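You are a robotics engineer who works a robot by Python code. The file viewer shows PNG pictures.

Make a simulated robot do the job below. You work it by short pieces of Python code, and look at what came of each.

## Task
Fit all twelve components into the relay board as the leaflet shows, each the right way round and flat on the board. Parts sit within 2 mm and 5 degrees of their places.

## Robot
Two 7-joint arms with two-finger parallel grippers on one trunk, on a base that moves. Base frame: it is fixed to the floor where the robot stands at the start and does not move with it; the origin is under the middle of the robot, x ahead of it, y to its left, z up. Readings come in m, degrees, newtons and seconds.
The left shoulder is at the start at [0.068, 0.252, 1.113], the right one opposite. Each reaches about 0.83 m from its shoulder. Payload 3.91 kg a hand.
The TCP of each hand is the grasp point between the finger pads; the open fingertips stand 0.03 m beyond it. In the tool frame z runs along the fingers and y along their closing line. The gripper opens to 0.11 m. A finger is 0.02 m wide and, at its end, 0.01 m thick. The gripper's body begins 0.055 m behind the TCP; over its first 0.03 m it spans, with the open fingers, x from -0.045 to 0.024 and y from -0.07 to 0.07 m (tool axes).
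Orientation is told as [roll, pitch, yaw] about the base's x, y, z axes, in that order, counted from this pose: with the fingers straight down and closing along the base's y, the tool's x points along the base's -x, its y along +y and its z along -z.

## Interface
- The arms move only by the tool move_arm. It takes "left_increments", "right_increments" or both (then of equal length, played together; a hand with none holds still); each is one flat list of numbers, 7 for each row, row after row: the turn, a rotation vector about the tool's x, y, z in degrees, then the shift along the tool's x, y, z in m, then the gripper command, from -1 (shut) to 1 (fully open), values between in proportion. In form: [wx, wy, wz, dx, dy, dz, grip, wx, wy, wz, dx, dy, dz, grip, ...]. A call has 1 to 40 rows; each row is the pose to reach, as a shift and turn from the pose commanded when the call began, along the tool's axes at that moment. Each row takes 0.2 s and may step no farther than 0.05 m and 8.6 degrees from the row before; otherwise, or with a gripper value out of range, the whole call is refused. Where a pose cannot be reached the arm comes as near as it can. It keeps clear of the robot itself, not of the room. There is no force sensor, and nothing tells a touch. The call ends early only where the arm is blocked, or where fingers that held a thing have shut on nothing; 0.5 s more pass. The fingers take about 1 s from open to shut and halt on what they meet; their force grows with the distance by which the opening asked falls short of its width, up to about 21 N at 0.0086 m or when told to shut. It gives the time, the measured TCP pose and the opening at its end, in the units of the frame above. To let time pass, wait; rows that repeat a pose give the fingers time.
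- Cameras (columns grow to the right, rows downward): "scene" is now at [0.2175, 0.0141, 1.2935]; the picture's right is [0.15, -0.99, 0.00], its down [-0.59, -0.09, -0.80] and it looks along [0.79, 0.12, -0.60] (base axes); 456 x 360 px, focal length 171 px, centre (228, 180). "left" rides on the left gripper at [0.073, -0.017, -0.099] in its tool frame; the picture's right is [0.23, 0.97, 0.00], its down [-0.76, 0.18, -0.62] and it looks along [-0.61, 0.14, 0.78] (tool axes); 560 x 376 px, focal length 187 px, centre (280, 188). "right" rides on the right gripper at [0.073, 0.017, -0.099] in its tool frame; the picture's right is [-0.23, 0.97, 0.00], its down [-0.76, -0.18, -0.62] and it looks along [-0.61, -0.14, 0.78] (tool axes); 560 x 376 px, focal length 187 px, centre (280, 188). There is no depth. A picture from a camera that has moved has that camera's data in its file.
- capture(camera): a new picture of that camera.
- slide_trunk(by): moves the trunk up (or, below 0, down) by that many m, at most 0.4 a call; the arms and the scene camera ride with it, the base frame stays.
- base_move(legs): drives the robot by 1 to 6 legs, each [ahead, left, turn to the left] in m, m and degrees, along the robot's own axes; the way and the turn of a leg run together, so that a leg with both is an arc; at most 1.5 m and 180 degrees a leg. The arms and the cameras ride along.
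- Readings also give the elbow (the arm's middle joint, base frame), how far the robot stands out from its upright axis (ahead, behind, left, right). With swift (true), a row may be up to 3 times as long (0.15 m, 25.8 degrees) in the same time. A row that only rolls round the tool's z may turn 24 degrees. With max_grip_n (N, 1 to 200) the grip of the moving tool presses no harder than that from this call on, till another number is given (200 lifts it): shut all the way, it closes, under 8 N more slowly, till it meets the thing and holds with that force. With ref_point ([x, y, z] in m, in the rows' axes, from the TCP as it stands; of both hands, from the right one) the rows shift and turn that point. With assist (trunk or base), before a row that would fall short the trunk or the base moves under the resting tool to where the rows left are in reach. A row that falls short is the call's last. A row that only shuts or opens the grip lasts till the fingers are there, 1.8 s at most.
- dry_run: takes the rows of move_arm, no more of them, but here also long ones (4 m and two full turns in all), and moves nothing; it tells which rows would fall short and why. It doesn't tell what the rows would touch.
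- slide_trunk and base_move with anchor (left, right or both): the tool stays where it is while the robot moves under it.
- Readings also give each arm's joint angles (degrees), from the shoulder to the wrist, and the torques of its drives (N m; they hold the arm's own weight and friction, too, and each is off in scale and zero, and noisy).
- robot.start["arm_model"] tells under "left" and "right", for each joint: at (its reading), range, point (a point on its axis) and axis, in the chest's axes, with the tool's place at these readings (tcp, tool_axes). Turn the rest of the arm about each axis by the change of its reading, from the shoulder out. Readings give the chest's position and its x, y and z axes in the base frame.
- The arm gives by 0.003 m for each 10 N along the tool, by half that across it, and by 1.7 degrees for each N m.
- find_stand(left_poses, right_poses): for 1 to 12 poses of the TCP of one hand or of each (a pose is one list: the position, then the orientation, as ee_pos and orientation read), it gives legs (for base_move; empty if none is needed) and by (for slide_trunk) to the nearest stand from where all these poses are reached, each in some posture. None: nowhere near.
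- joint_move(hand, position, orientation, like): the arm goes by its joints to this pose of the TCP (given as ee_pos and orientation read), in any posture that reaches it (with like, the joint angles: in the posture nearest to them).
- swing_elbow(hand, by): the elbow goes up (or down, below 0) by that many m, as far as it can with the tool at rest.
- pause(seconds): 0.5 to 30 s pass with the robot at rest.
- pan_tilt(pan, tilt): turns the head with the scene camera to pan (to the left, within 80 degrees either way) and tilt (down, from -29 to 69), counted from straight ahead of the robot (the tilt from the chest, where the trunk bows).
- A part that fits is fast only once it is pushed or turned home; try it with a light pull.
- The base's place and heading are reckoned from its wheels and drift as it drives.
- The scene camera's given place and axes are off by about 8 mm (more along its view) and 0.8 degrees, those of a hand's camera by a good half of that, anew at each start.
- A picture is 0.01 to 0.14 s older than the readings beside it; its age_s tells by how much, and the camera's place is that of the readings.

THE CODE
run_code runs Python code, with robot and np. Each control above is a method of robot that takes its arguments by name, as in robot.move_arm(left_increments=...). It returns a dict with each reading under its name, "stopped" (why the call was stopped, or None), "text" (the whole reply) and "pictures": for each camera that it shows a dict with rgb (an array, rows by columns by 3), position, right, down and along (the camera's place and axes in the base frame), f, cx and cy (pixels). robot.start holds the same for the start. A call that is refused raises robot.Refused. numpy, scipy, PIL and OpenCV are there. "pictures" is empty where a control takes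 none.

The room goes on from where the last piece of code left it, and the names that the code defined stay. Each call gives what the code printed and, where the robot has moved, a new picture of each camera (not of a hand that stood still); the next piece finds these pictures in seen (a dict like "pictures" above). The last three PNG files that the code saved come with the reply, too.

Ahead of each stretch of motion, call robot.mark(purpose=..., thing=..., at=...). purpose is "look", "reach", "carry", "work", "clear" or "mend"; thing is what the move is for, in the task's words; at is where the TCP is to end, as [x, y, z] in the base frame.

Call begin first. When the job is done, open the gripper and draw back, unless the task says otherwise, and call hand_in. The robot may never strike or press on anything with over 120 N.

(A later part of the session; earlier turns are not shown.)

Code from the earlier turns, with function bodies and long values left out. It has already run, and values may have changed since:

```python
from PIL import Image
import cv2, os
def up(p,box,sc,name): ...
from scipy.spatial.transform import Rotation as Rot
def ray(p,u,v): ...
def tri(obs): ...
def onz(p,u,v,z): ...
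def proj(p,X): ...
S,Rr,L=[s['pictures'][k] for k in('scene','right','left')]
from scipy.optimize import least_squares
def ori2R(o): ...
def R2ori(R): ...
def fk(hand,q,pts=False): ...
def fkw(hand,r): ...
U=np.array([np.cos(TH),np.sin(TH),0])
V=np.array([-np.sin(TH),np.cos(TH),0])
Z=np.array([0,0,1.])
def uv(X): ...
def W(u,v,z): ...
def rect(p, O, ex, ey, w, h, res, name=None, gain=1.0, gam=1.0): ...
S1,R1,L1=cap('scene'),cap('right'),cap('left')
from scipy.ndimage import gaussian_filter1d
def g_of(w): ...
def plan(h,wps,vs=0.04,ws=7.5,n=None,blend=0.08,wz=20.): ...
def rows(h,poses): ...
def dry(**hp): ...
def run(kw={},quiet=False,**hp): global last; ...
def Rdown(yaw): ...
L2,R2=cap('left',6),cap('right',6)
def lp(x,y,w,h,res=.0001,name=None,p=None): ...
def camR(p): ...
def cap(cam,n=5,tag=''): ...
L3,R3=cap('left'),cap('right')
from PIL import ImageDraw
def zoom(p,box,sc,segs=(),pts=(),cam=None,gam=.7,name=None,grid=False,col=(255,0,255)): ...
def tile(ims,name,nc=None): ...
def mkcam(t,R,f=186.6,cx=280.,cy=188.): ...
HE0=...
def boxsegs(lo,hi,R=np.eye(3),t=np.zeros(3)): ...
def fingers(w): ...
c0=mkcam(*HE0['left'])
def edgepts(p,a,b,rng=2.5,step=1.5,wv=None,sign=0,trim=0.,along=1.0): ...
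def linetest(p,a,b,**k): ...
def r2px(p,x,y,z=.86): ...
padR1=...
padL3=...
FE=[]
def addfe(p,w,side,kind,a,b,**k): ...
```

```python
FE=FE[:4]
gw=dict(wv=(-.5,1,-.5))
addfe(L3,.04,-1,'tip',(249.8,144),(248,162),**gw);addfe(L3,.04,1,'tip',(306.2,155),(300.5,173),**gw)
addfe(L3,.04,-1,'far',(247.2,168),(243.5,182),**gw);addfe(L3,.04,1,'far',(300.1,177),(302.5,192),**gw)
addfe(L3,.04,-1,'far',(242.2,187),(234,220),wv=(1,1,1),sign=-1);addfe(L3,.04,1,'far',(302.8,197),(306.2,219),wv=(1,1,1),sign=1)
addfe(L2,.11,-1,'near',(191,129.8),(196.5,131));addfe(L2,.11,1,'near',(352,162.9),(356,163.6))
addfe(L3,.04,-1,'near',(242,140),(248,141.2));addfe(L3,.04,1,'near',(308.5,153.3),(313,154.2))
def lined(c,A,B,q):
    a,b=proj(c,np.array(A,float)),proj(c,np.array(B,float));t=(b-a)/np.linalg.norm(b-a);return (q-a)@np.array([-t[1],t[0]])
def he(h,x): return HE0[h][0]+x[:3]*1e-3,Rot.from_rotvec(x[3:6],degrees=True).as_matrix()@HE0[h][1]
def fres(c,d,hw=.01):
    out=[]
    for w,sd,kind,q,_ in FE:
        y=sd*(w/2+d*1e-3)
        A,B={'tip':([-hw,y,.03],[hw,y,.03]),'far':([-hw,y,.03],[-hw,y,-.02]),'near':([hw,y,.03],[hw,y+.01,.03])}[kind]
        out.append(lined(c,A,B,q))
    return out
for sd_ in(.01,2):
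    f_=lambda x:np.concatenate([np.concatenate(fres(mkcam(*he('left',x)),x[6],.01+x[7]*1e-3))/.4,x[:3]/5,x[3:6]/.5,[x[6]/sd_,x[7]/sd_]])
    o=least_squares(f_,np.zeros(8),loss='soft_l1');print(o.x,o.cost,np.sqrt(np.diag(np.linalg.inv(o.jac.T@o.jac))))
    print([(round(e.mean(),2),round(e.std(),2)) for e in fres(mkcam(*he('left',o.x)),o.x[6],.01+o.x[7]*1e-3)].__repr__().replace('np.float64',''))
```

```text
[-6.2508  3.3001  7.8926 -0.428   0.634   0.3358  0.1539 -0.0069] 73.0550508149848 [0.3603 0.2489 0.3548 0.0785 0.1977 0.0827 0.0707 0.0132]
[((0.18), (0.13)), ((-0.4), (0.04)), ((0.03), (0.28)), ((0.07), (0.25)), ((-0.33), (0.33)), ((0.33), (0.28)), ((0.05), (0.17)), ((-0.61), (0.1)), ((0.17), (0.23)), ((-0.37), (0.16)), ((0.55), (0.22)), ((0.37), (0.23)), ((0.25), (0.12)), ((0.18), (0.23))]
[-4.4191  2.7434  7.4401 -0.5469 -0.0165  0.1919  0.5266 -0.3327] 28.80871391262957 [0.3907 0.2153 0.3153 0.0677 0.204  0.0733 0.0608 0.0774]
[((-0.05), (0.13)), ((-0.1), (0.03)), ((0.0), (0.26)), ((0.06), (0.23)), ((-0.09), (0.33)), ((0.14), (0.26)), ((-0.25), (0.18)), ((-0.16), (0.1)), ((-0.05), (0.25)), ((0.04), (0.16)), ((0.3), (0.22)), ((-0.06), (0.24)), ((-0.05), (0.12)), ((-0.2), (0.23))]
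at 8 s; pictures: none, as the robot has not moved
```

```python
HX={'left':o.x[:6].copy(),'right':np.zeros(6)};FF={'left':186.6,'right':186.6}
TW=np.stack([U,V,Z],1)   # table axes -> base
def camof(p,dx=None,hx=None,f=None):
    h=p['cam'];t,R=he(h,HX[h] if hx is None else hx);tp,tR=toolof(p,dx)
    c=mkcam(tp+tR@t,tR@R,f or FF[h]);c['img']=p['img'];c['rgb']=p['rgb'];return c
def toolof(p,dx=None):
    dx=p.get('dx',np.zeros(6)) if dx is None else dx;c=p['cmd'][p['cam']]
    return c[0]+TW@dx[:3]*1e-3,Rot.from_rotvec(TW@dx[3:],degrees=True).as_matrix()@c[1]
def frame(b):  # b=(u,v,z in mm, yaw deg): local x to the right, y away
    R=Rot.from_euler('z',b[3],degrees=True).as_matrix()@np.stack([-V,U,Z],1);return W(*np.array(b[:3])*1e-3),R
def B2W(xy,b=None,z=0):
    t,R=frame(BP if b is None else b);xy=np.asarray(xy,float);return t+(xy[...,:1]*R[:,0]+xy[...,1:2]*R[:,1]+z*Z)*1e-3
BP=np.array([657,-180,886,-0.8])
names=[(k,i) for k in padR1 for i in range(len(padR1[k]))]
t_,R_=frame(BP)
PAD=np.array([(R_.T@(onz(R1,*r2px(R1,*padR1[k][i]),.886)-t_))[:2]*1e3 for k,i in names])
def findpad(c,X,ro=2.2,ri=1.0,sr=2.0):
    res=.1;hw=3.0;n=int((hw+sr)/res);m=int(hw/res);t,R=frame(BP);ex,ey=R[:,0],R[:,1]
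    q=proj(c,X)
    if not(4<q[0]<556 and 4<q[1]<372): return None
    im=rect(c,X-(ex+ey)*(n+.5)*res*1e-3,ex,ey,(2*n+1)*res*1e-3,(2*n+1)*res*1e-3,res*1e-3)
    g=im[...,0].astype(np.float32)
    J=np.stack([proj(c,X+ex*1e-3)-q,proj(c,X+ey*1e-3)-q],1)
    yy,xx=np.mgrid[-2*m:2*m+1,-2*m:2*m+1]*res;rr_=np.hypot(xx,yy)
    T=((rr_<ro)*1.-(rr_<ri)*1.2).astype(np.float32)
    d=np.stack([xx,yy],-1)[m:-m,m:-m]@J.T;K=np.exp(-(d**2).sum(-1)/2/.5**2);K/=K.sum()
    T=cv2.filter2D(T,-1,K.astype(np.float32))[m:-m,m:-m];mask=(rr_[m:-m,m:-m]<hw).astype(np.float32)
    cc=cv2.matchTemplate(g,T,cv2.TM_CCOEFF_NORMED,mask=mask);cc=np.nan_to_num(cc,nan=0,posinf=0,neginf=0)
    j,i=np.unravel_index(cc.argmax(),cc.shape)
    if min(i,j)==0 or max(i,j)==cc.shape[0]-1: return None
    sub=lambda a,b,c_:.5*(a-c_)/(a-2*b+c_-1e-12)
    dx=(i+sub(*cc[j,i-1:i+2])-(n-m))*res;dy=(j+sub(*cc[j-1:j+2,i])-(n-m))*res
    pt=g[j:j+2*m+1,i:i+2*m+1][mask>0]
    return proj(c,X+(ex*dx+ey*dy)*1e-3),float(cc[j,i]),(dx,dy),float(pt.std())
def detect(p,sr=2.,thr=.6,off=(0,0),c=None):
    c=c or camof(p);out={}
    for k,nm in enumerate(names):
        big=nm[0]=='U1'
        r_=findpad(c,B2W(PAD[k]+off),2.6 if big else 2.2,1.4 if big else 1.0,sr)
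        if r_ and r_[1]>thr and r_[3]>8: out[k]=r_
    return out
for p in(R1,L3,L1):
    D=detect(p,4.5,.55);print(p['id'],len(D));print(np.array([[k,v[1],*v[2]] for k,v in D.items()]).round(2).T)
t_,R_=frame(BP)
def brect(p,name=None,res=.15e-3):
    t_,R_=frame(BP);return rect(camof(p),B2W([-95,70]),R_[:,0],-R_[:,1],.19,.14,res,name)
brect(R1,'a.png');brect(L1,'b.png');brect(L3,'c.png');
```

```text
1 26
[[ 0.    2.    3.    4.    5.    6.    7.    8.   10.   12.   13.   16.   18.   19.   22.   23.   24.   25.   26.   27.   28.   29.   30.   31.
  32.   33.  ]
 [ 0.86  0.87  0.87  0.85  0.76  0.84  0.79  0.86  0.89  0.82  0.87  0.62  0.83  0.83  0.82  0.77  0.9   0.88  0.89  0.85  0.77  0.86  0.78  0.78
   0.83  0.89]
 [ 0.63  0.36  0.51  1.    0.2   0.81 -0.32 -0.94  0.18  0.33  0.56 -0.3   0.14 -0.06 -0.38 -0.5   0.47  0.01  0.2   0.27  0.03  0.18 -0.04  0.2
   0.21  0.39]
 [-0.21  0.18 -0.24  0.31 -0.49 -0.03  1.27  0.34 -0.18  0.39 -0.07  0.38  0.04  0.29  0.07 -0.43  0.23  0.49  0.44  0.11  0.23  0.18  0.2  -0.23
   0.07 -0.14]]
5 0
[]
2 13
[[ 3.    4.    8.   10.   17.   19.   21.   23.   26.   28.   29.   31.   32.  ]
 [ 0.59  0.64  0.67  0.69  0.84  0.75  0.86  0.64  0.69  0.82  0.8   0.77  0.8 ]
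 [-3.84 -4.37  0.02 -1.06  1.21 -0.91  1.17  2.29 -2.4  -2.78 -3.29 -3.75 -4.01]
 [ 2.   -0.42 -2.9  -2.11 -1.28 -0.45 -1.51  3.65 -1.52 -1.46 -1.19 -1.38 -1.16]]
at 8 s; pictures: a.png, b.png, c.png
```

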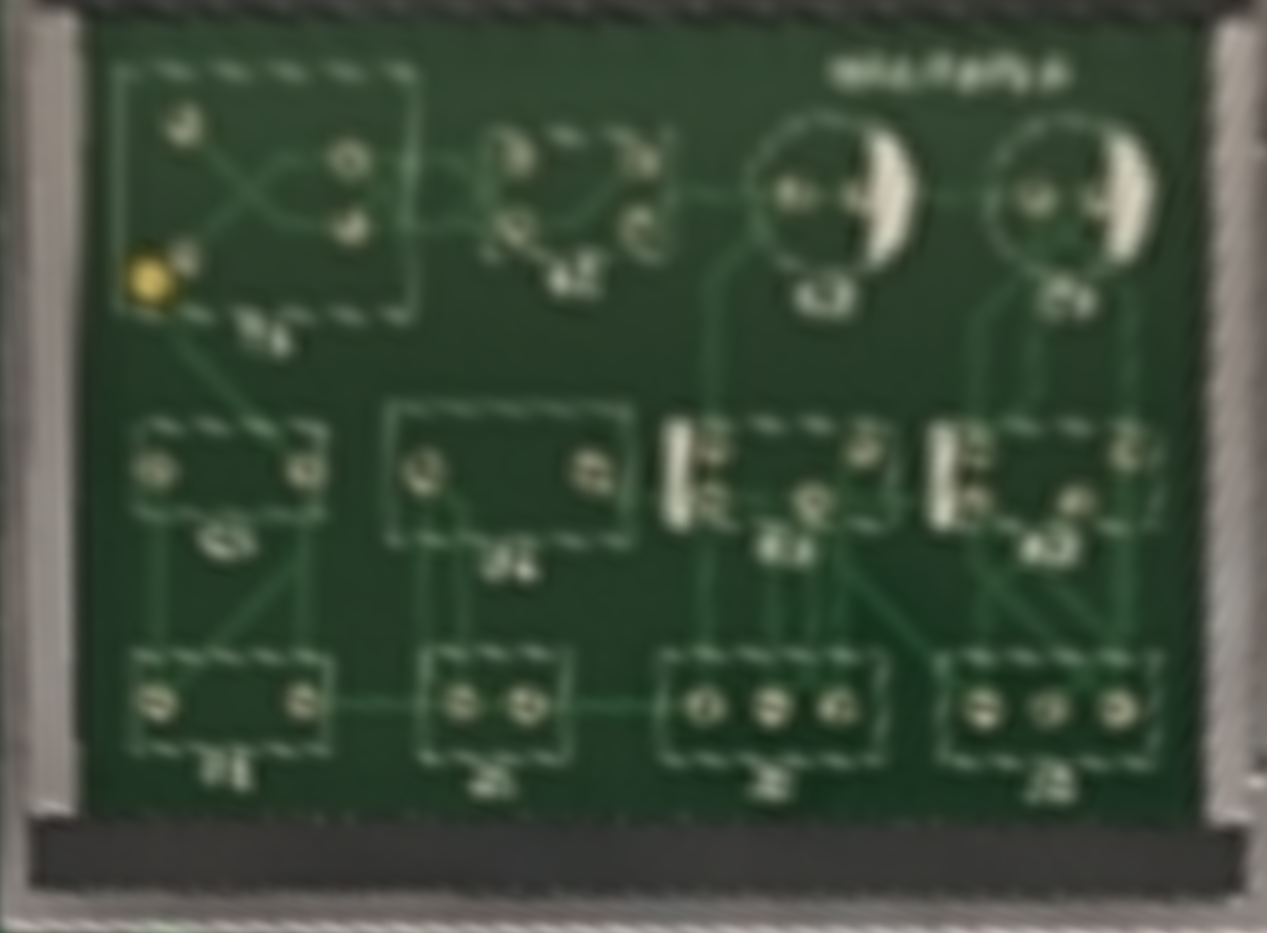

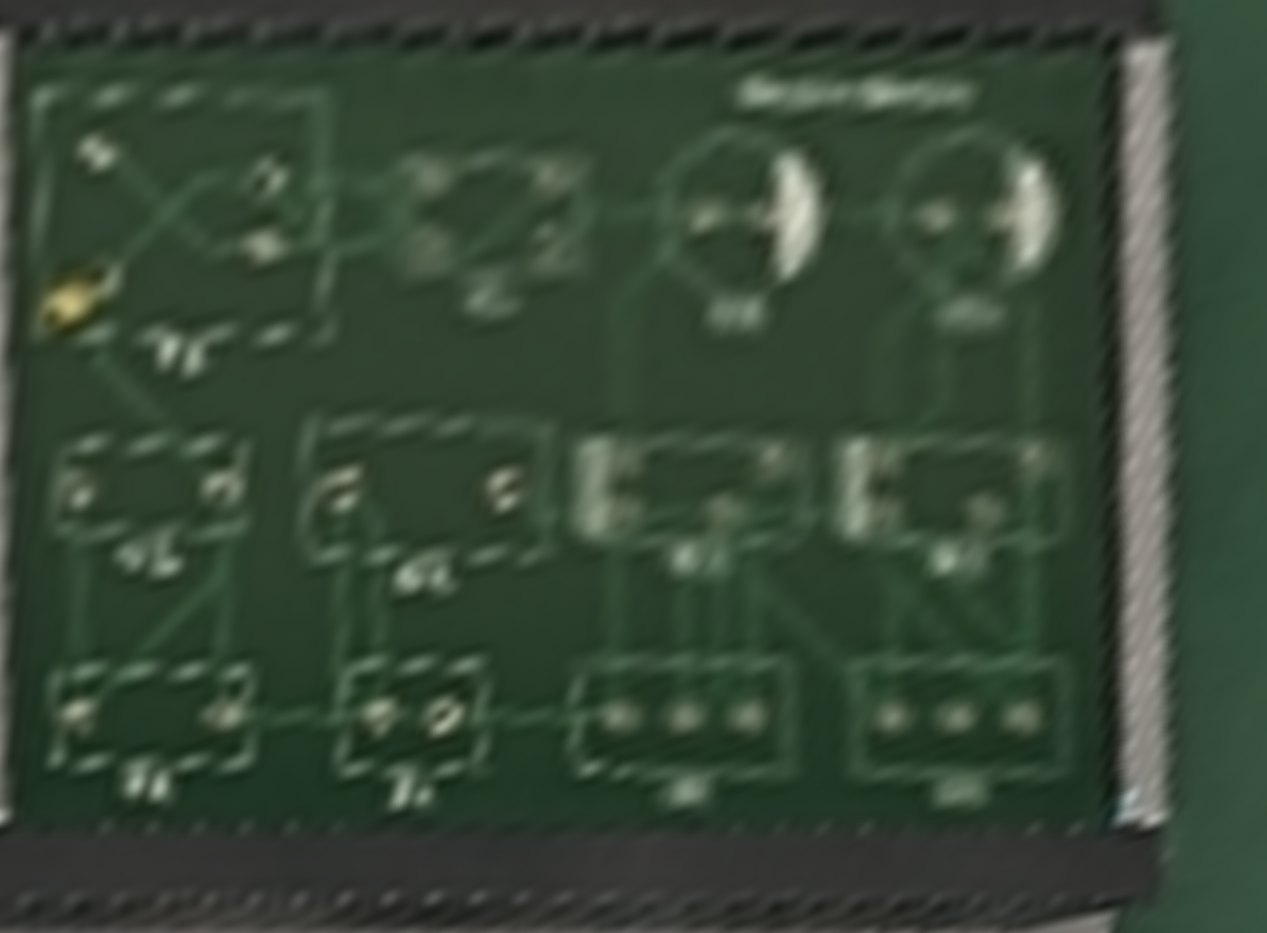

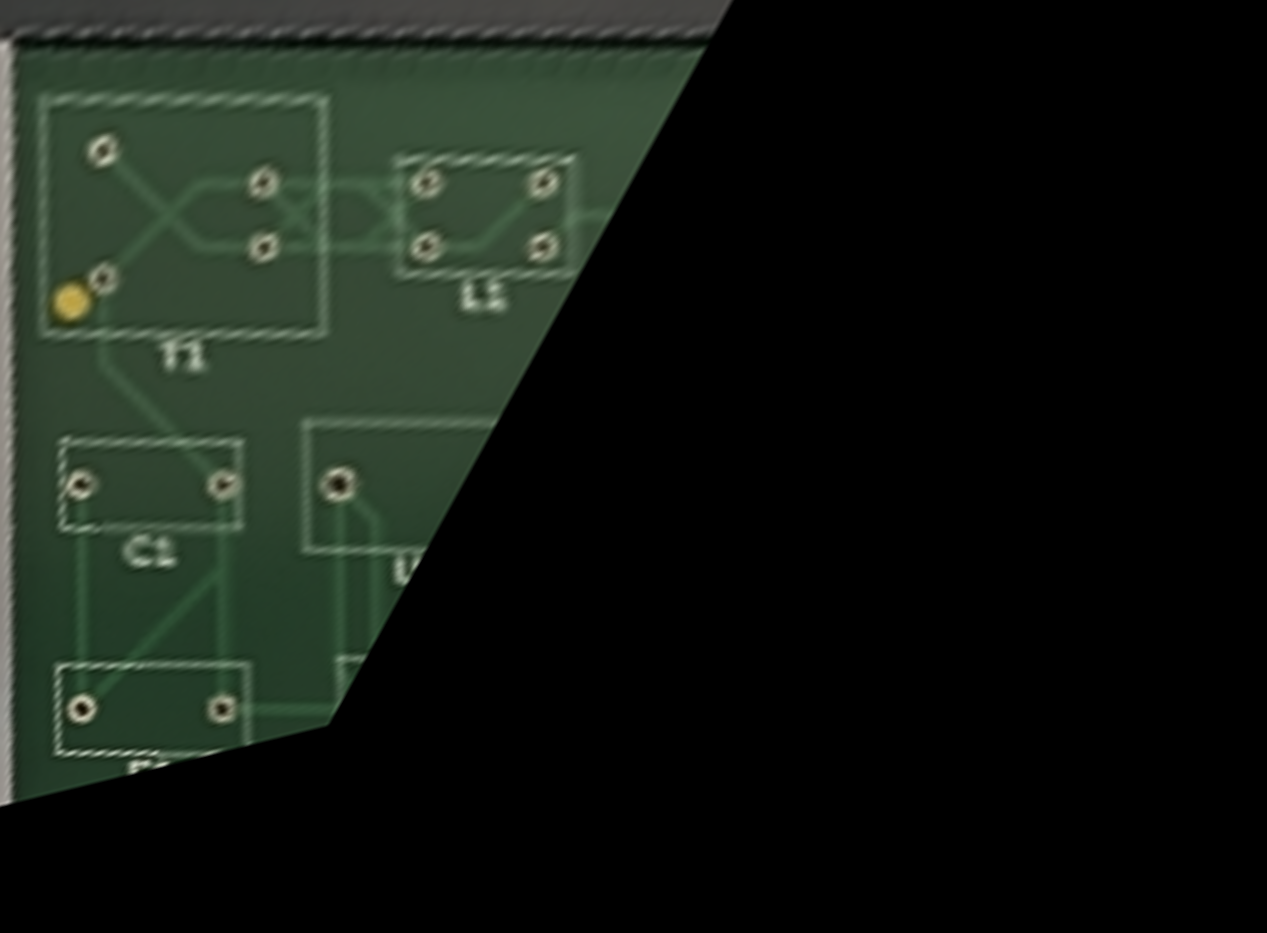

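```python
R1['pads']={k:v[0] for k,v in detect(R1,1.5,.7).items()};R1['sig']=.3
L3['pads']={k:v[0] for k,v in detect(L3,2.5,.6,(-12,-2)).items()};L3['sig']=.15
L1['pads']={k:v[0] for k,v in detect(L1,2.5,.65,(-13,-2)).items()};L1['sig']=.3
print([len(p['pads']) for p in(R1,L3,L1)])
def trect(p,z=.862,name=None,res=.2e-3,gam=.7): return rect(camof(p),W(.78,.25,z),-V,-U,.29,.22,res,name,gam=gam)
trect(L1,name='a.png');trect(L3,name='b.png');trect(R1,name='c.png');
```

```text
[26, 12, 22]
at 8 s; pictures: a.png, b.png, c.png
```

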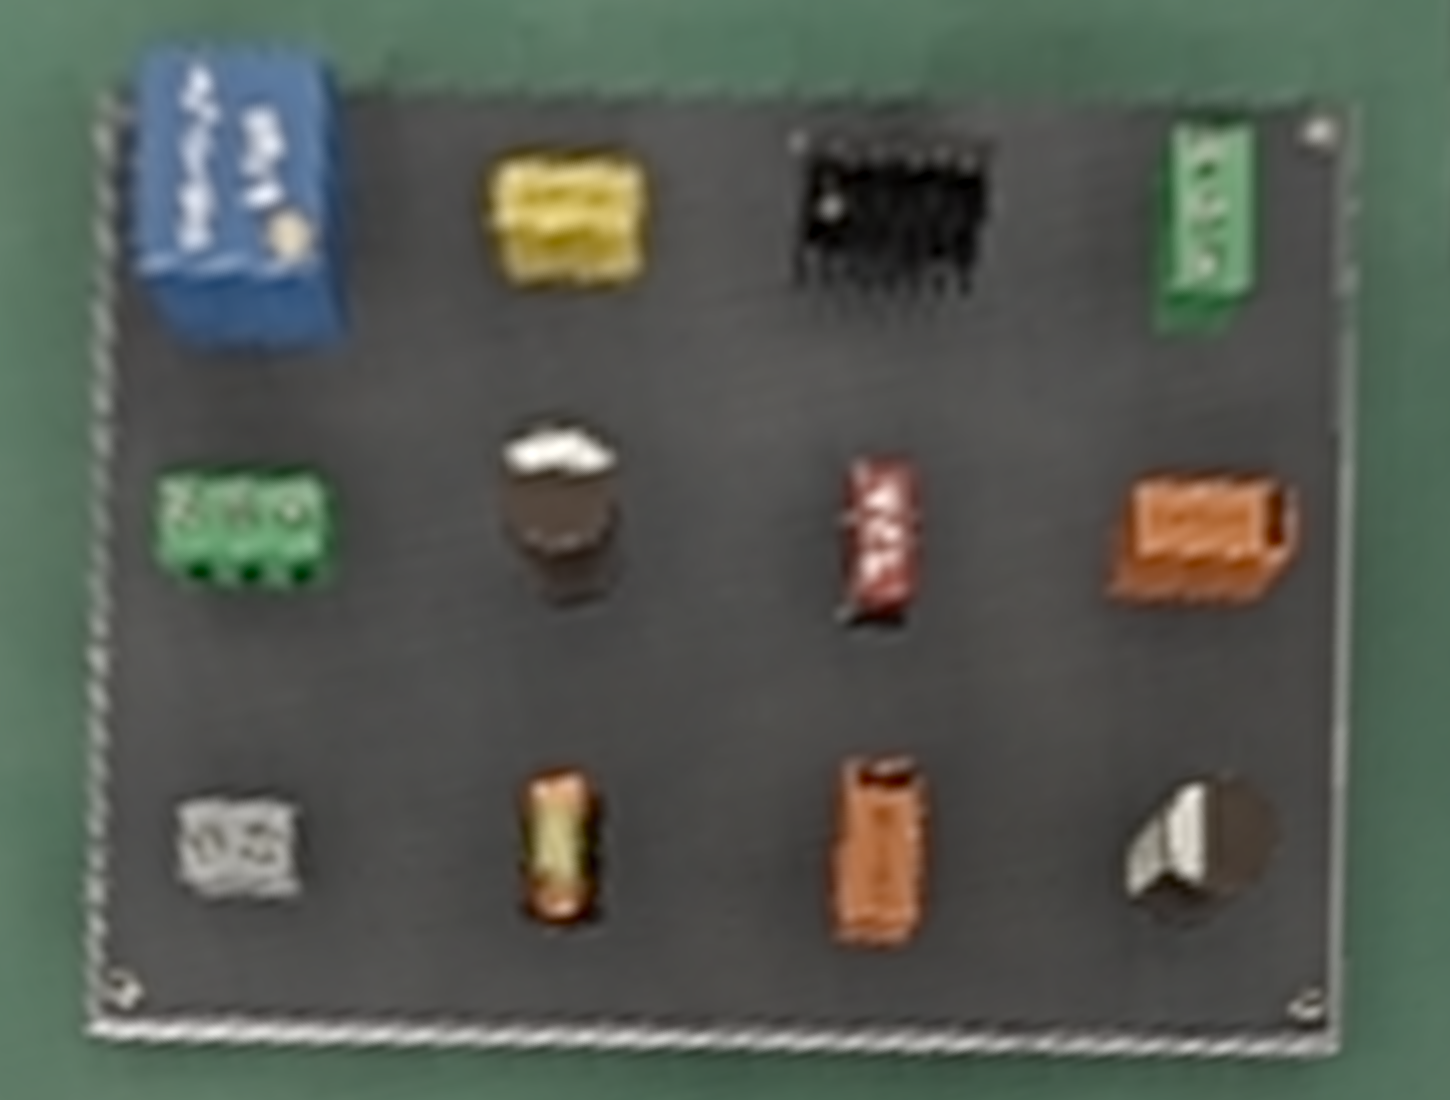

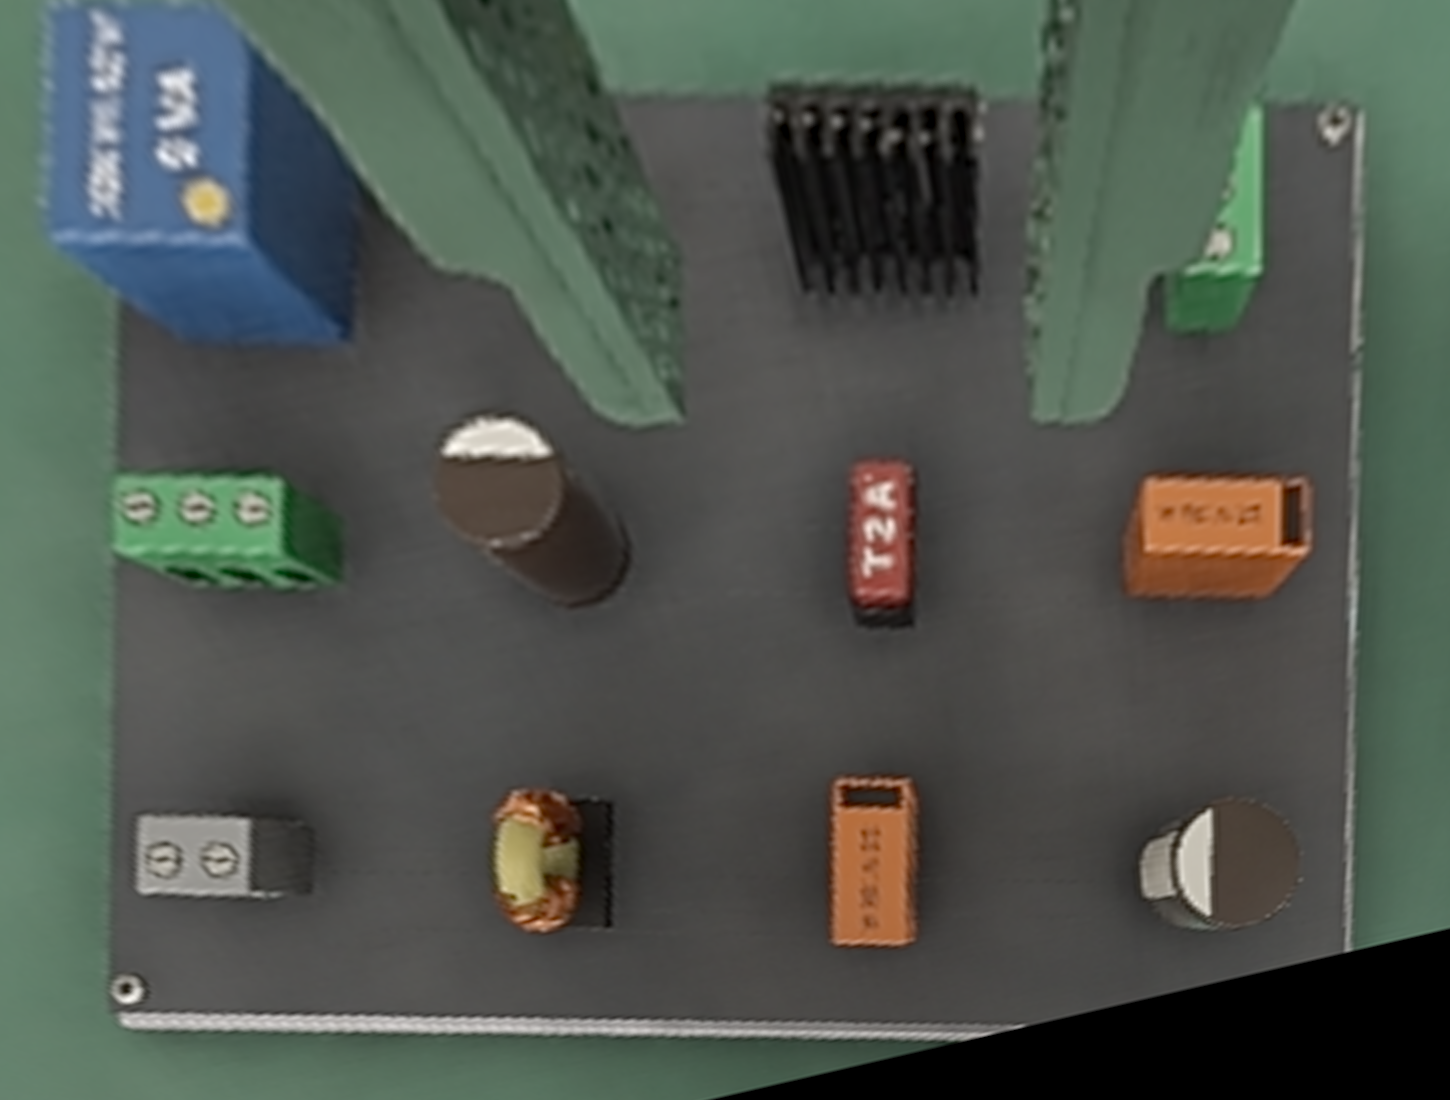

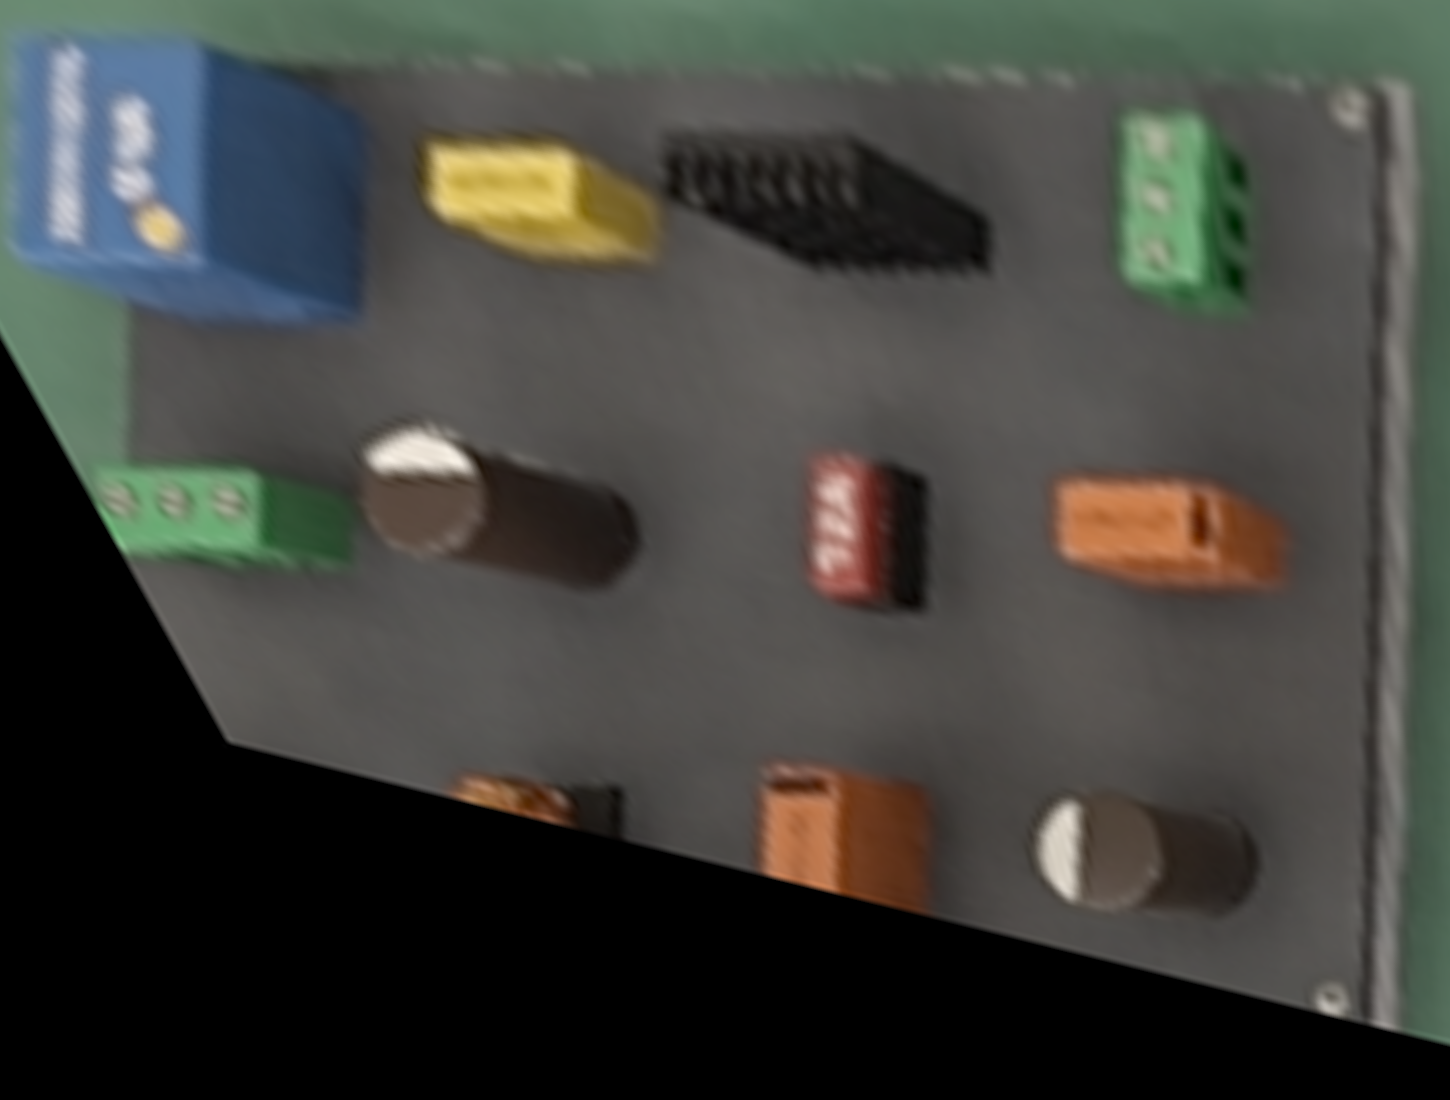

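```python
def t2px(p,x,y,z=.862): return proj(camof(p),W(.78-y*.0002,.25-x*.0002,z))
M=dict(sFL=[(122,989),(127,990),None],sBR=[(1318,131),(1334,124),(1350,108)],sFR=[(1307,1004),None,(1331,1000)],dot=[(290,236),(206,202),(159,229)],
 capA=[(559,469),(497,458),(423,472)],capB=[(1204,829),(1212,862),(1080,850)],fuse=[(889,525),(879,528),(835,522)],gA0=[(180,504),(139,507),(119,497)],gA1=[(238,505),(196,508),(174,499)],gA2=[(295,506),(253,509),(229,501)],
 gB0=[(1202,262),(1218,243),(1157,254)],rA=[(1277,518),(1294,513),(1201,519)],rB=[(886,775),(871,796),(800,783)])
PT={}
for j,p in enumerate((L1,L3,R1)): p['pts']={k:t2px(p,*v[j]) for k,v in M.items() if v[j]}
for k in M: PT[k]=tri([(camof(p),*p['pts'][k]) for p in(L1,L3,R1) if k in p['pts']])[0]*1e3
class Par:
    def __init__(s): s.x=[];s.i={}
    def add(s,k,v): v=np.atleast_1d(np.array(v,float)).ravel();s.i[k]=slice(len(s.x),len(s.x)+len(v));s.x+=list(v)
def ba0(views,sf=.01):
    global BP,PAD
    P=Par();P.add('left',HX['left']);P.add('right',HX['right']);P.add('fd',[.5,-.3]);P.add('f',[0,0]);P.add('BP',BP);P.add('PAD',PAD)
    for k in PT:P.add(k,PT[k])
    for p in views:P.add(p['id'],p.get('dx',np.zeros(6)))
    PAD0=PAD.copy()
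    def f_(x,parts=False):
        g=lambda k:x[P.i[k]];out=[];ff=dict(left=186.6+g('f')[0],right=186.6+g('f')[1])
        out+=[np.concatenate(fres(mkcam(*he('left',g('left')),ff['left']),g('fd')[0],.01+g('fd')[1]*1e-3))/.8,g('fd')/1,g('f')/sf]
        for h in HX: out+=[g(h)[:3]/5,g(h)[3:]/.5]
        pad=g('PAD').reshape(-1,2);out.append((pad-PAD0).ravel()/3);X=B2W(pad,g('BP'))
        for p in views:
            c=camof(p,g(p['id']),g(p['cam']),ff[p['cam']]);out+=[g(p['id'])[:3]/.6,g(p['id'])[3:]/.1]
            out.append((proj(c,X[list(p['pads'])])-np.array(list(p['pads'].values()))).ravel()/p['sig'])
            out.append((proj(c,np.array([g(k) for k in p['pts']])*1e-3)-np.array(list(p['pts'].values()))).ravel()/.35)
        return out if parts else np.concatenate(out)
    o=least_squares(f_,np.array(P.x),loss='soft_l1');sd=np.sqrt(np.diag(np.linalg.inv(o.jac.T@o.jac)));g=lambda k:o.x[P.i[k]]
    print('cost',o.cost)
    for k in['left','right','fd','f','BP']+[p['id'] for p in views]: print(k,g(k).round(2),sd[P.i[k]].round(2))
    return g
g=ba0([L1,L3,R1],10);g=ba0([L1,L3,R1])
for k in PT: PT[k]=g(k);print(k,uv(PT[k]).round(1))
for h in HX:HX[h]=g(h)
BP=g('BP');PAD=g('PAD').reshape(-1,2)
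for p in(L1,L3,R1):p['dx']=g(p['id'])
print(PAD.round(1).T)
```

```text
cost 30.545306381298396
left [-4.7   3.15  8.04 -0.45 -0.07  0.29] [0.56 0.33 0.78 0.11 0.17 0.12]
right [-0.54  4.58  3.52 -0.14  0.24 -0.36] [2.95 2.5  2.97 0.26 0.37 0.18]
fd [ 0.51 -0.31] [0.11 0.13]
f [-0.95  0.93] [1.1  2.23]
BP [ 657.3  -174.3   879.56   -0.57] [1.17 1.55 1.48 0.6 ]
2 [-0.04 -0.27  0.12 -0.07 -0.01  0.01] [0.57 0.6  0.6  0.1  0.09 0.08]
5 [ 0.03  0.21 -0.08  0.01  0.01 -0.03] [0.57 0.58 0.59 0.09 0.1  0.08]
1 [ 0.01  0.05 -0.04  0.    0.01  0.01] [0.6 0.6 0.6 0.1 0.1 0.1]
cost 30.928761855089917
left [-4.36  3.12  7.46 -0.42 -0.04  0.29] [0.36 0.33 0.43 0.11 0.16 0.12]
right [-1.19  5.37  4.71 -0.07  0.17 -0.37] [2.35 2.31 1.74 0.24 0.36 0.19]
fd [ 0.51 -0.33] [0.11 0.12]
f [-0.  0.] [0.01 0.01]
BP [ 657.32 -173.77  879.99   -0.53] [1.15 1.46 1.41 0.6 ]
2 [-0.14 -0.32  0.13 -0.1   0.   -0.  ] [0.57 0.63 0.6  0.11 0.09 0.08]
5 [ 0.12  0.25 -0.08  0.01 -0.   -0.03] [0.56 0.6  0.59 0.09 0.09 0.08]
1 [ 0.02  0.05 -0.05 -0.    0.01  0.01] [0.6 0.6 0.6 0.1 0.1 0.1]
sFL [582.6 223.9 862.6]
sBR [753.9 -16.2 863.6]
sFR [578.9 -12.9 862.9]
dot [716.7 184.  894.7]
capA [672.8 134.3 896.7]
capB [605.7  15.8 896.7]
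fuse [668.   72.5 879.8]
gA0 [672.1 207.9 879.4]
gA1 [671.6 196.9 880.1]
gA2 [671.2 186.1 880.6]
gB0 [718.3  11.2 881.7]
rA [667.2  -0.7 887.6]
rB [618.1  73.4 887.1]
[[-67.8 -67.9 -42.8 -42.8 -17.5 -17.6   0.8   0.5  24.1  33.8  60.4  70.  -71.6 -49.4 -31.5  -6.2  12.4  12.5  26.7  34.5  51.5  51.6  66.5  74.
  -71.7 -49.8 -25.9 -16.2  10.6  20.9  30.5  52.5  62.7  72.8]
 [ 51.   31.1  46.   35.9  45.7  35.8  45.8  36.7  40.5  40.5  40.   40.2  -0.8  -0.9  -0.9  -1.2   2.1  -5.4  -5.4   2.6   2.3  -5.2  -5.4   2.2
  -35.5 -35.6 -35.6 -36.  -36.  -36.3 -36.2 -36.4 -36.5 -36.5]]
at 8 s; pictures: none, as the robot has not moved
```

```python
rr=run(left=plan('left',[(W(.668,.0725,.917),Rdown(-.9),g_of(.028))],vs=.025))
L4,R4=cap('left'),cap('right')
def zc(p,X,hw,hh,sc,segs=(),pts=(),name=None,gam=.7,grid=10):
    c=camof(p);q=proj(c,X);return zoom(p,(q[0]-hw,q[1]-hh,q[0]+hw,q[1]+hh),sc,segs,pts,cam=c,gam=gam,name=name,grid=grid)
t_,R_=frame([668,72.5,862,89.1])
zc(L4,t_,50,45,11,boxsegs([-.0135,-.0055,0],[.0135,.0055,.018],R_,t_),name='a.png')
trect(L4,name='b.png');
```

```text
left t 9.8 uvz [0.6691 0.0724 0.9172] err mm [ 1.13 -0.13  0.2 ] deg [0.1 0.1 0.2] w 0.0278 
   q [-32.4, 138.7, 49.4, 103.8, 107.4, -66.3, 51.1] tq [16.84, 2.65, 6.38, -0.89, -0.05, -0.1, 0.02]
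at 10 s; pictures: scene, right, left, a.png, b.png
```

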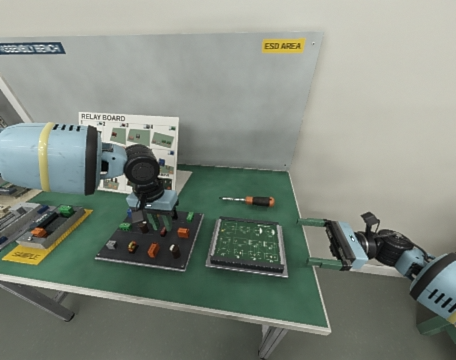

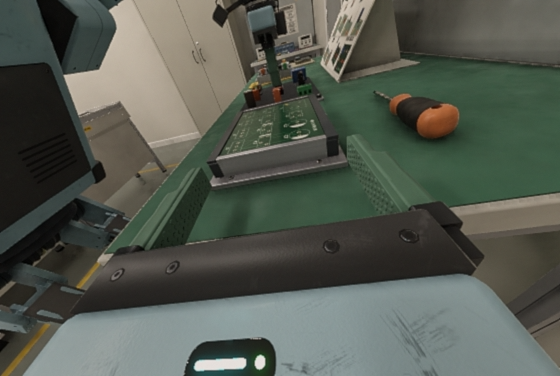

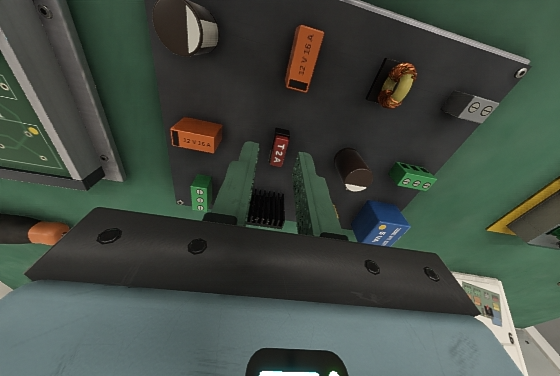

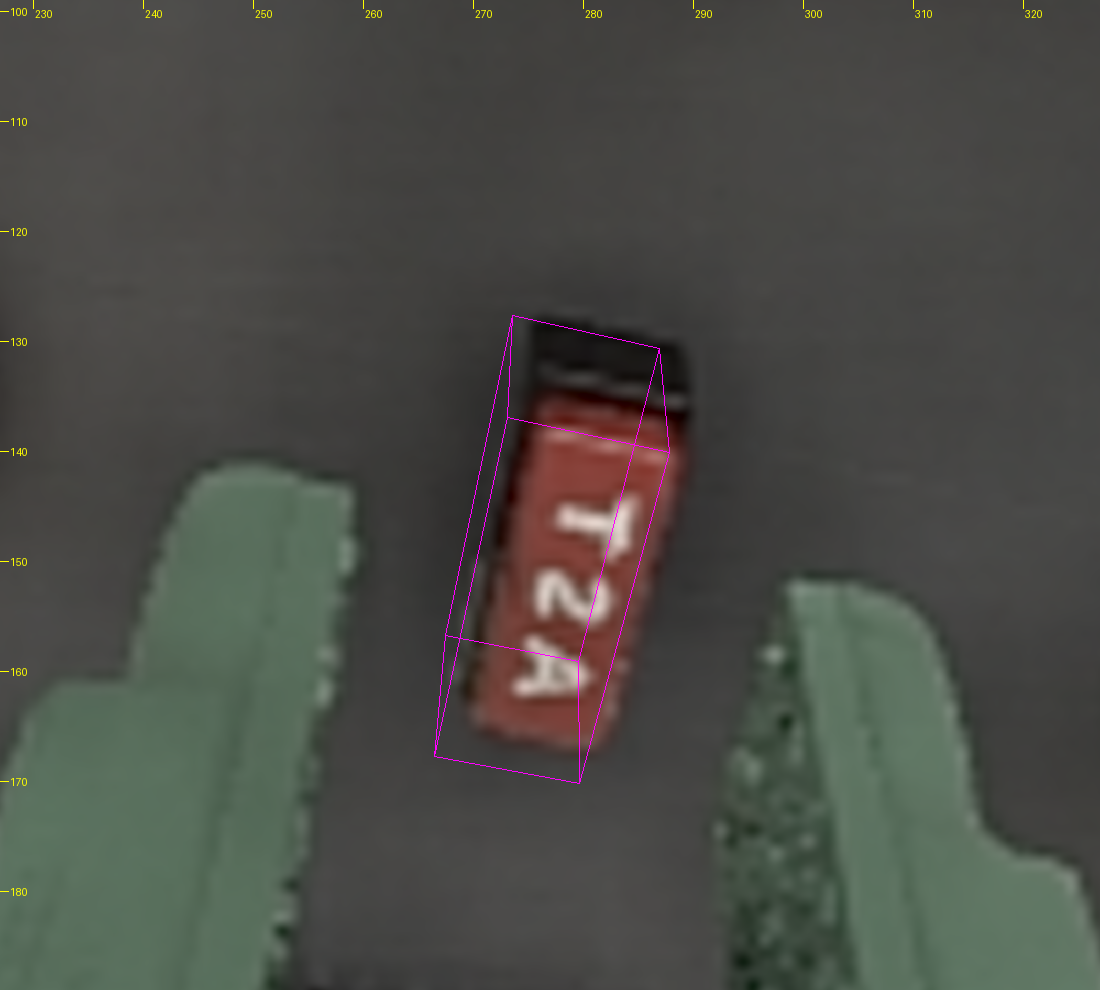

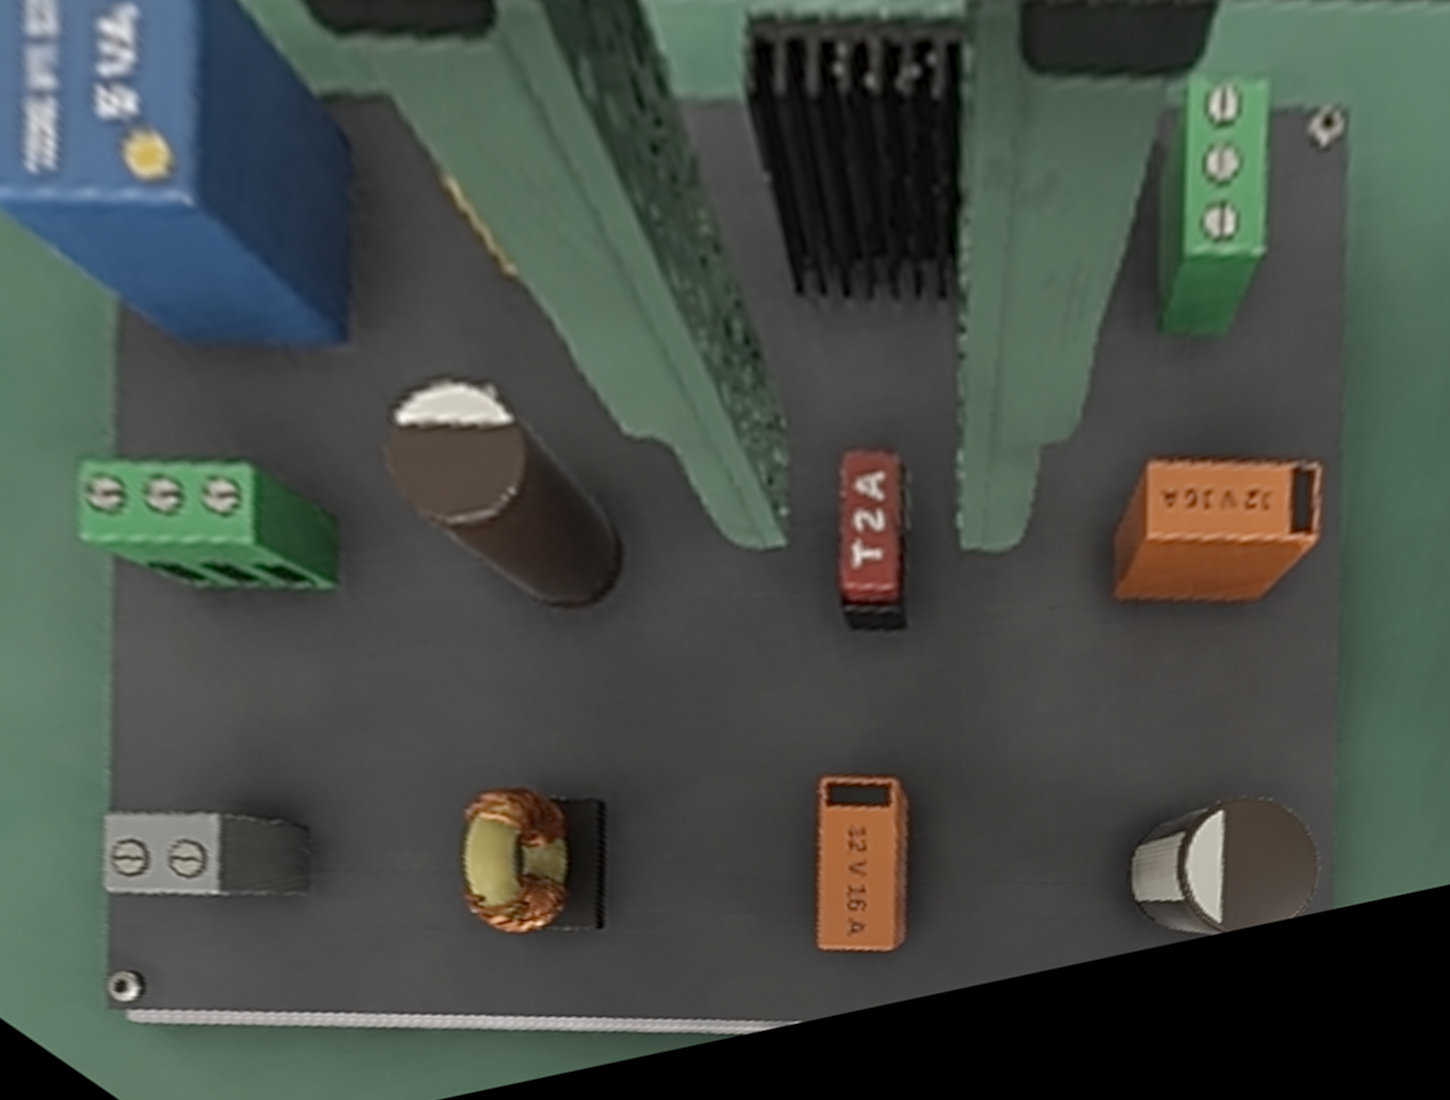

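```python
import itertools
DIM=dict(fuse=[27,11,11,25,9.5,18,.7],grey=[20.3,13,19,.3,.8,2.8],green=[30.5,13,19,.3,1.,2.8],yel=[26.5,11,20,.6],relay=[29,12.7,25,.6,-11.3,1.7,5.],
         choke=[24,15,3,.3],tr=[40,33,33,1.,-16,-12,3.],hs=[35,14,36,.2],cap=[20,35,4.,.6])
DIM={k:np.array(v,float) for k,v in DIM.items()};DIM0={k:v.copy() for k,v in DIM.items()}
DSIG=dict(fuse=[2,2,2,2,2,2,.3],grey=[2,2,2,.2,1,.5],green=[2,2,2,.2,1,.5],yel=[2,2,2,.3],relay=[2,2,2,.3,1,1,1],choke=[2,2,1,.2],tr=[2,2,2,.4,2,2,1],hs=[2,3,4,.1],cap=[2,2,1,.3])
def gbox(lo,hi,r,cl,skipbot=False):
    out=[];bd=[lo,hi]
    for ax in range(3):
        i,j=[a for a in range(3) if a!=ax]
        for si in(0,1):
            for sj in(0,1):
                ni,nj=2*si-1,2*sj-1;ci,cj=bd[si][i],bd[sj][j]
                di,dj=(cl[i]-ci)*ni,(cl[j]-cj)*nj;vi,vj=di>0,dj>0
                if vi!=vj: h=np.hypot(di,dj);mi,mj=abs(dj)/h,abs(di)/h
                else: mi=mj=.707
                A=[0,0,0];A[i]=ci-ni*r*(1-mi);A[j]=cj-nj*r*(1-mj);B=list(A);A[ax]=lo[ax];B[ax]=hi[ax]
                out.append((A,B,0 if not(vi or vj) else (3 if skipbot and j==2 and sj==0 else 1 if vi!=vj else 2),1))
    return out
def gcirc(x,y,z,r,n=12,kind=None):
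    a=np.arange(n)*2*np.pi/n;h=np.pi/n*r
    return [([x+r*c+h*s_,y+r*s_-h*c,z],[x+r*c-h*s_,y+r*s_+h*c,z],4 if kind is None else kind(c,s_),0) for c,s_ in zip(np.cos(a),np.sin(a))]
def cb(L_,W_,z0,z1): return [-L_/2,-W_/2,z0],[L_/2,W_/2,z1]
def geom(tp,d,cl):
    if tp=='fuse': E=gbox(*cb(d[0],d[1],0,d[2]),d[6]*.6,cl)+gbox(*cb(d[3],d[4],d[2],d[5]),d[6],cl,True)
    elif tp=='cap':
        r=d[0]/2;D=np.hypot(cl[0],cl[1]);E=[]
        a=np.arange(28)*2*np.pi/28;h=np.pi/28*r
        for zz,nz in((d[1],1),(0,-1)):
            for c,s_ in zip(np.cos(a),np.sin(a)):
                di=cl[0]*c+cl[1]*s_-r;dj=(cl[2]-zz)*nz;vi,vj=di>0,dj>0
                if vi!=vj: hh=np.hypot(di,dj);mi,mj=abs(dj)/hh,abs(di)/hh
                else: mi=mj=.707
                q=r-d[3]*(1-mi);z=zz-nz*d[3]*(1-mj)
                E.append(([q*c+h*s_,q*s_-h*c,z],[q*c-h*s_,q*s_+h*c,z],0 if not(vi or vj) else 1 if vi!=vj else 3,0))
        for sg in(-1,1):
            an=np.arctan2(cl[1],cl[0])+sg*np.arccos(min(1,r/D));E.append(([r*np.cos(an),r*np.sin(an),0],[r*np.cos(an),r*np.sin(an),d[1]],1 if D>r*1.2 else 0,1))
        E.append(([d[2],-8,d[1]],[d[2],8,d[1]],4,1))
    else:
        E=gbox(*cb(d[0],d[1],0,d[2]),d[3],cl)
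        if tp in('grey','green'):
            for x in((-5.08,5.08) if tp=='grey' else(-10.16,0,10.16)): E+=gcirc(x,d[4],d[2],d[5])
        if tp=='relay':
            x0,x1,y=d[4]-d[5],d[4]+d[5],d[6];z=d[2]
            E+=[([x0,-y,z],[x0,y,z],4,1),([x1,-y,z],[x1,y,z],4,1),([x0,y,z],[x1,y,z],3,1),([x0,-y,z],[x1,-y,z],3,1)]
        if tp=='tr': E+=gcirc(d[4],d[5],d[2],d[6])
    return np.array([e[0] for e in E],float),np.array([e[1] for e in E],float),np.array([e[2] for e in E]),np.array([e[3] for e in E])
def solids(tp):
    d=DIM[tp]
    if tp=='fuse': return [cb(d[0],d[1],0,d[2]),cb(d[3],d[4],d[2],d[5])]
    if tp=='cap': return [cb(d[0],d[0]*.5,0,d[1]),cb(d[0]*.5,d[0],0,d[1]),cb(d[0]*.85,d[0]*.85,0,d[1])]
    if tp=='choke': return [cb(d[0],d[1],0,d[2]),cb(25,12,d[2]+5,24),cb(14,11,d[2]+1,28)]
    return [cb(d[0],d[1],0,d[2])]
def frame6(b):
    t,R=frame(b)
    if len(b)>4: R=R@Rot.from_rotvec([b[4],b[5],0],degrees=True).as_matrix()
    return t,R
def hits(o,X,lo,hi,t,R,m):
    ol=R.T@(o-t)*1e3;D=(X-o)@R*1e3;D=np.where(np.abs(D)<1e-9,1e-9,D)
    a=(np.array(lo)-m-ol)/D;b=(np.array(hi)+m-ol)/D;t0=np.minimum(a,b).max(1);t1=np.maximum(a,b).min(1)
    return (t0<t1)&(t0<1)&(t1>0)
def handsolids(p):
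    w=p['read']['left_width']*1e3/2+.5
    tt=toolof(p) if p['cam']=='left' else p.get('ltool',p['cmd']['left'][:2])
    return [(lo,hi,*tt) for lo,hi in(([-10,w,-55],[10,w+10,30]),([-10,-w-10,-55],[10,-w,30]),([-10,w,-55],[10,w+15,4]),([-10,-w-15,-55],[10,-w,4]),([-45,-75,-85],[26,75,-50]))]
def occl(p,X,skip=None,m=1.):
    o=camof(p)['position'];oc=np.zeros(len(X),bool)
    for lo,hi,t,R in handsolids(p): oc|=hits(o,X,lo,hi,t,R,m)
    for k in TYPE:
        if k==skip: continue
        t,R=ppose(p,k)
        for lo,hi in solids(TYPE[k]): oc|=hits(o,X,lo,hi,t,R,m)
    return oc
TYPE=dict(T1='tr',C1='yel',U1='hs',J3='green',J2='green',C2='cap',F1='fuse',K2='relay',J1='grey',L1='choke',K1='relay',C3='cap')
yaw0=dict(T1=90,C1=0,U1=180,J3=90,J2=0,C2=90,F1=90,K2=180,J1=180,L1=90,K1=-90,C3=180)
POSE={}
for i,k in enumerate(TYPE):
    x=uv(B2W([(i%4-2)*61.5,(1-i//4)*61.5],[667.5,73.5,862,-.95]))*1e3;POSE[k]=np.array([*x,yaw0[k]-.95])
def ppose(p,k):
    if k in p.get('pp',{}): return p['pp'][k]
    return frame6(POSE[k])
def measure(p,k,rng=1.5,pose=None,minw=3.,kinds=(1,2,4),near=2.0):
    c=camof(p);t,R=pose or ppose(p,k);tp=TYPE[k];A,B,kd,tr_=geom(tp,DIM[tp],R.T@(c['position']-t)*1e3)
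    Aw,Bw=A@R.T*1e-3+t,B@R.T*1e-3+t
    if ((Aw-c['position'])@c['along']).min()<.02: return None
    a,b=proj(c,Aw),proj(c,Bw);Ln=np.linalg.norm(b-a,axis=1)+1e-9;T=(b-a)/Ln[:,None];I=[];Q=[];Wt=[]
    for i in np.where(np.isin(kd,kinds))[0]:
        q,w=edgepts(p,a[i],b[i],rng=rng,trim=1.8 if tr_[i] else Ln[i]/4,along=1. if tr_[i] else .5)
        if not len(q): continue
        za,zb=(Aw[i]-c['position'])@c['along'],(Bw[i]-c['position'])@c['along'];s_=(q-a[i])@T[i]/Ln[i];s3=s_*za/(s_*za+(1-s_)*zb)
        X=Aw[i]+s3[:,None]*(Bw[i]-Aw[i]);q0=proj(c,X)
        ok=(w>minw)&(q0[:,0]>3)&(q0[:,0]<557)&(q0[:,1]>3)&(q0[:,1]<373)
        for lo,hi in solids(tp) if tp in('fuse','choke') else []: ok&=~hits(c['position'],X,lo,hi,t,R,-.6)
        for j in np.where((kd>0)&(np.abs(T@T[i])>.8))[0]:
            if j==i or(not tr_[i] and not tr_[j]): continue
            sj=(q0-a[j])@T[j];ok&=~((sj>-.5)&(sj<Ln[j]+.5)&(np.abs((q0-a[j])@[-T[j][1],T[j][0]])<near))
        if ok.any(): I+=[i]*ok.sum();Q+=list(np.c_[q[ok],X[ok]]);Wt+=list(np.full(ok.sum(),{1:1,2:.5,4:.8}[kd[i]])*np.minimum(1,w[ok]/10))
    if not I: return None
    Q=np.array(Q);ok=~occl(p,Q[:,2:],k,1.2)
    return (np.array(I)[ok],Q[ok,:2],np.array(Wt)[ok]) if ok.sum()>2 else None
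def eres(c,tp,d,t,R,ob):
    A,B,kd,_=geom(tp,d,R.T@(c['position']-t)*1e3);I,Q,Wt=ob
    a,b=proj(c,A[I]@R.T*1e-3+t),proj(c,B[I]@R.T*1e-3+t);T=b-a;T/=np.linalg.norm(T,axis=1)[:,None]
    return ((Q-a)[:,1]*T[:,0]-(Q-a)[:,0]*T[:,1])*Wt
def psegs(p,k,pose=None):
    c=camof(p);t,R=pose or ppose(p,k);A,B,kd,_=geom(TYPE[k],DIM[TYPE[k]],R.T@(c['position']-t)*1e3)
    return [(R@a*1e-3+t,R@b*1e-3+t) for a,b,v in zip(A,B,kd) if v]
def showpart(p,k,hw=36,sc=5,pose=None,lines=True,gam=.6):
    t,R=pose or ppose(p,k);ob=p.get('E',{}).get(k)
    return zc(p,t+R[:,2]*.012,hw,hw,sc,psegs(p,k,pose) if lines else (),ob[1] if ob and lines else (),gam=gam)
for p,n in((L4,'a.png'),(L3,'b.png')): tile([showpart(p,k) for k in TYPE],n,4)
```

```text
at 10 s; pictures: a.png, b.png
```

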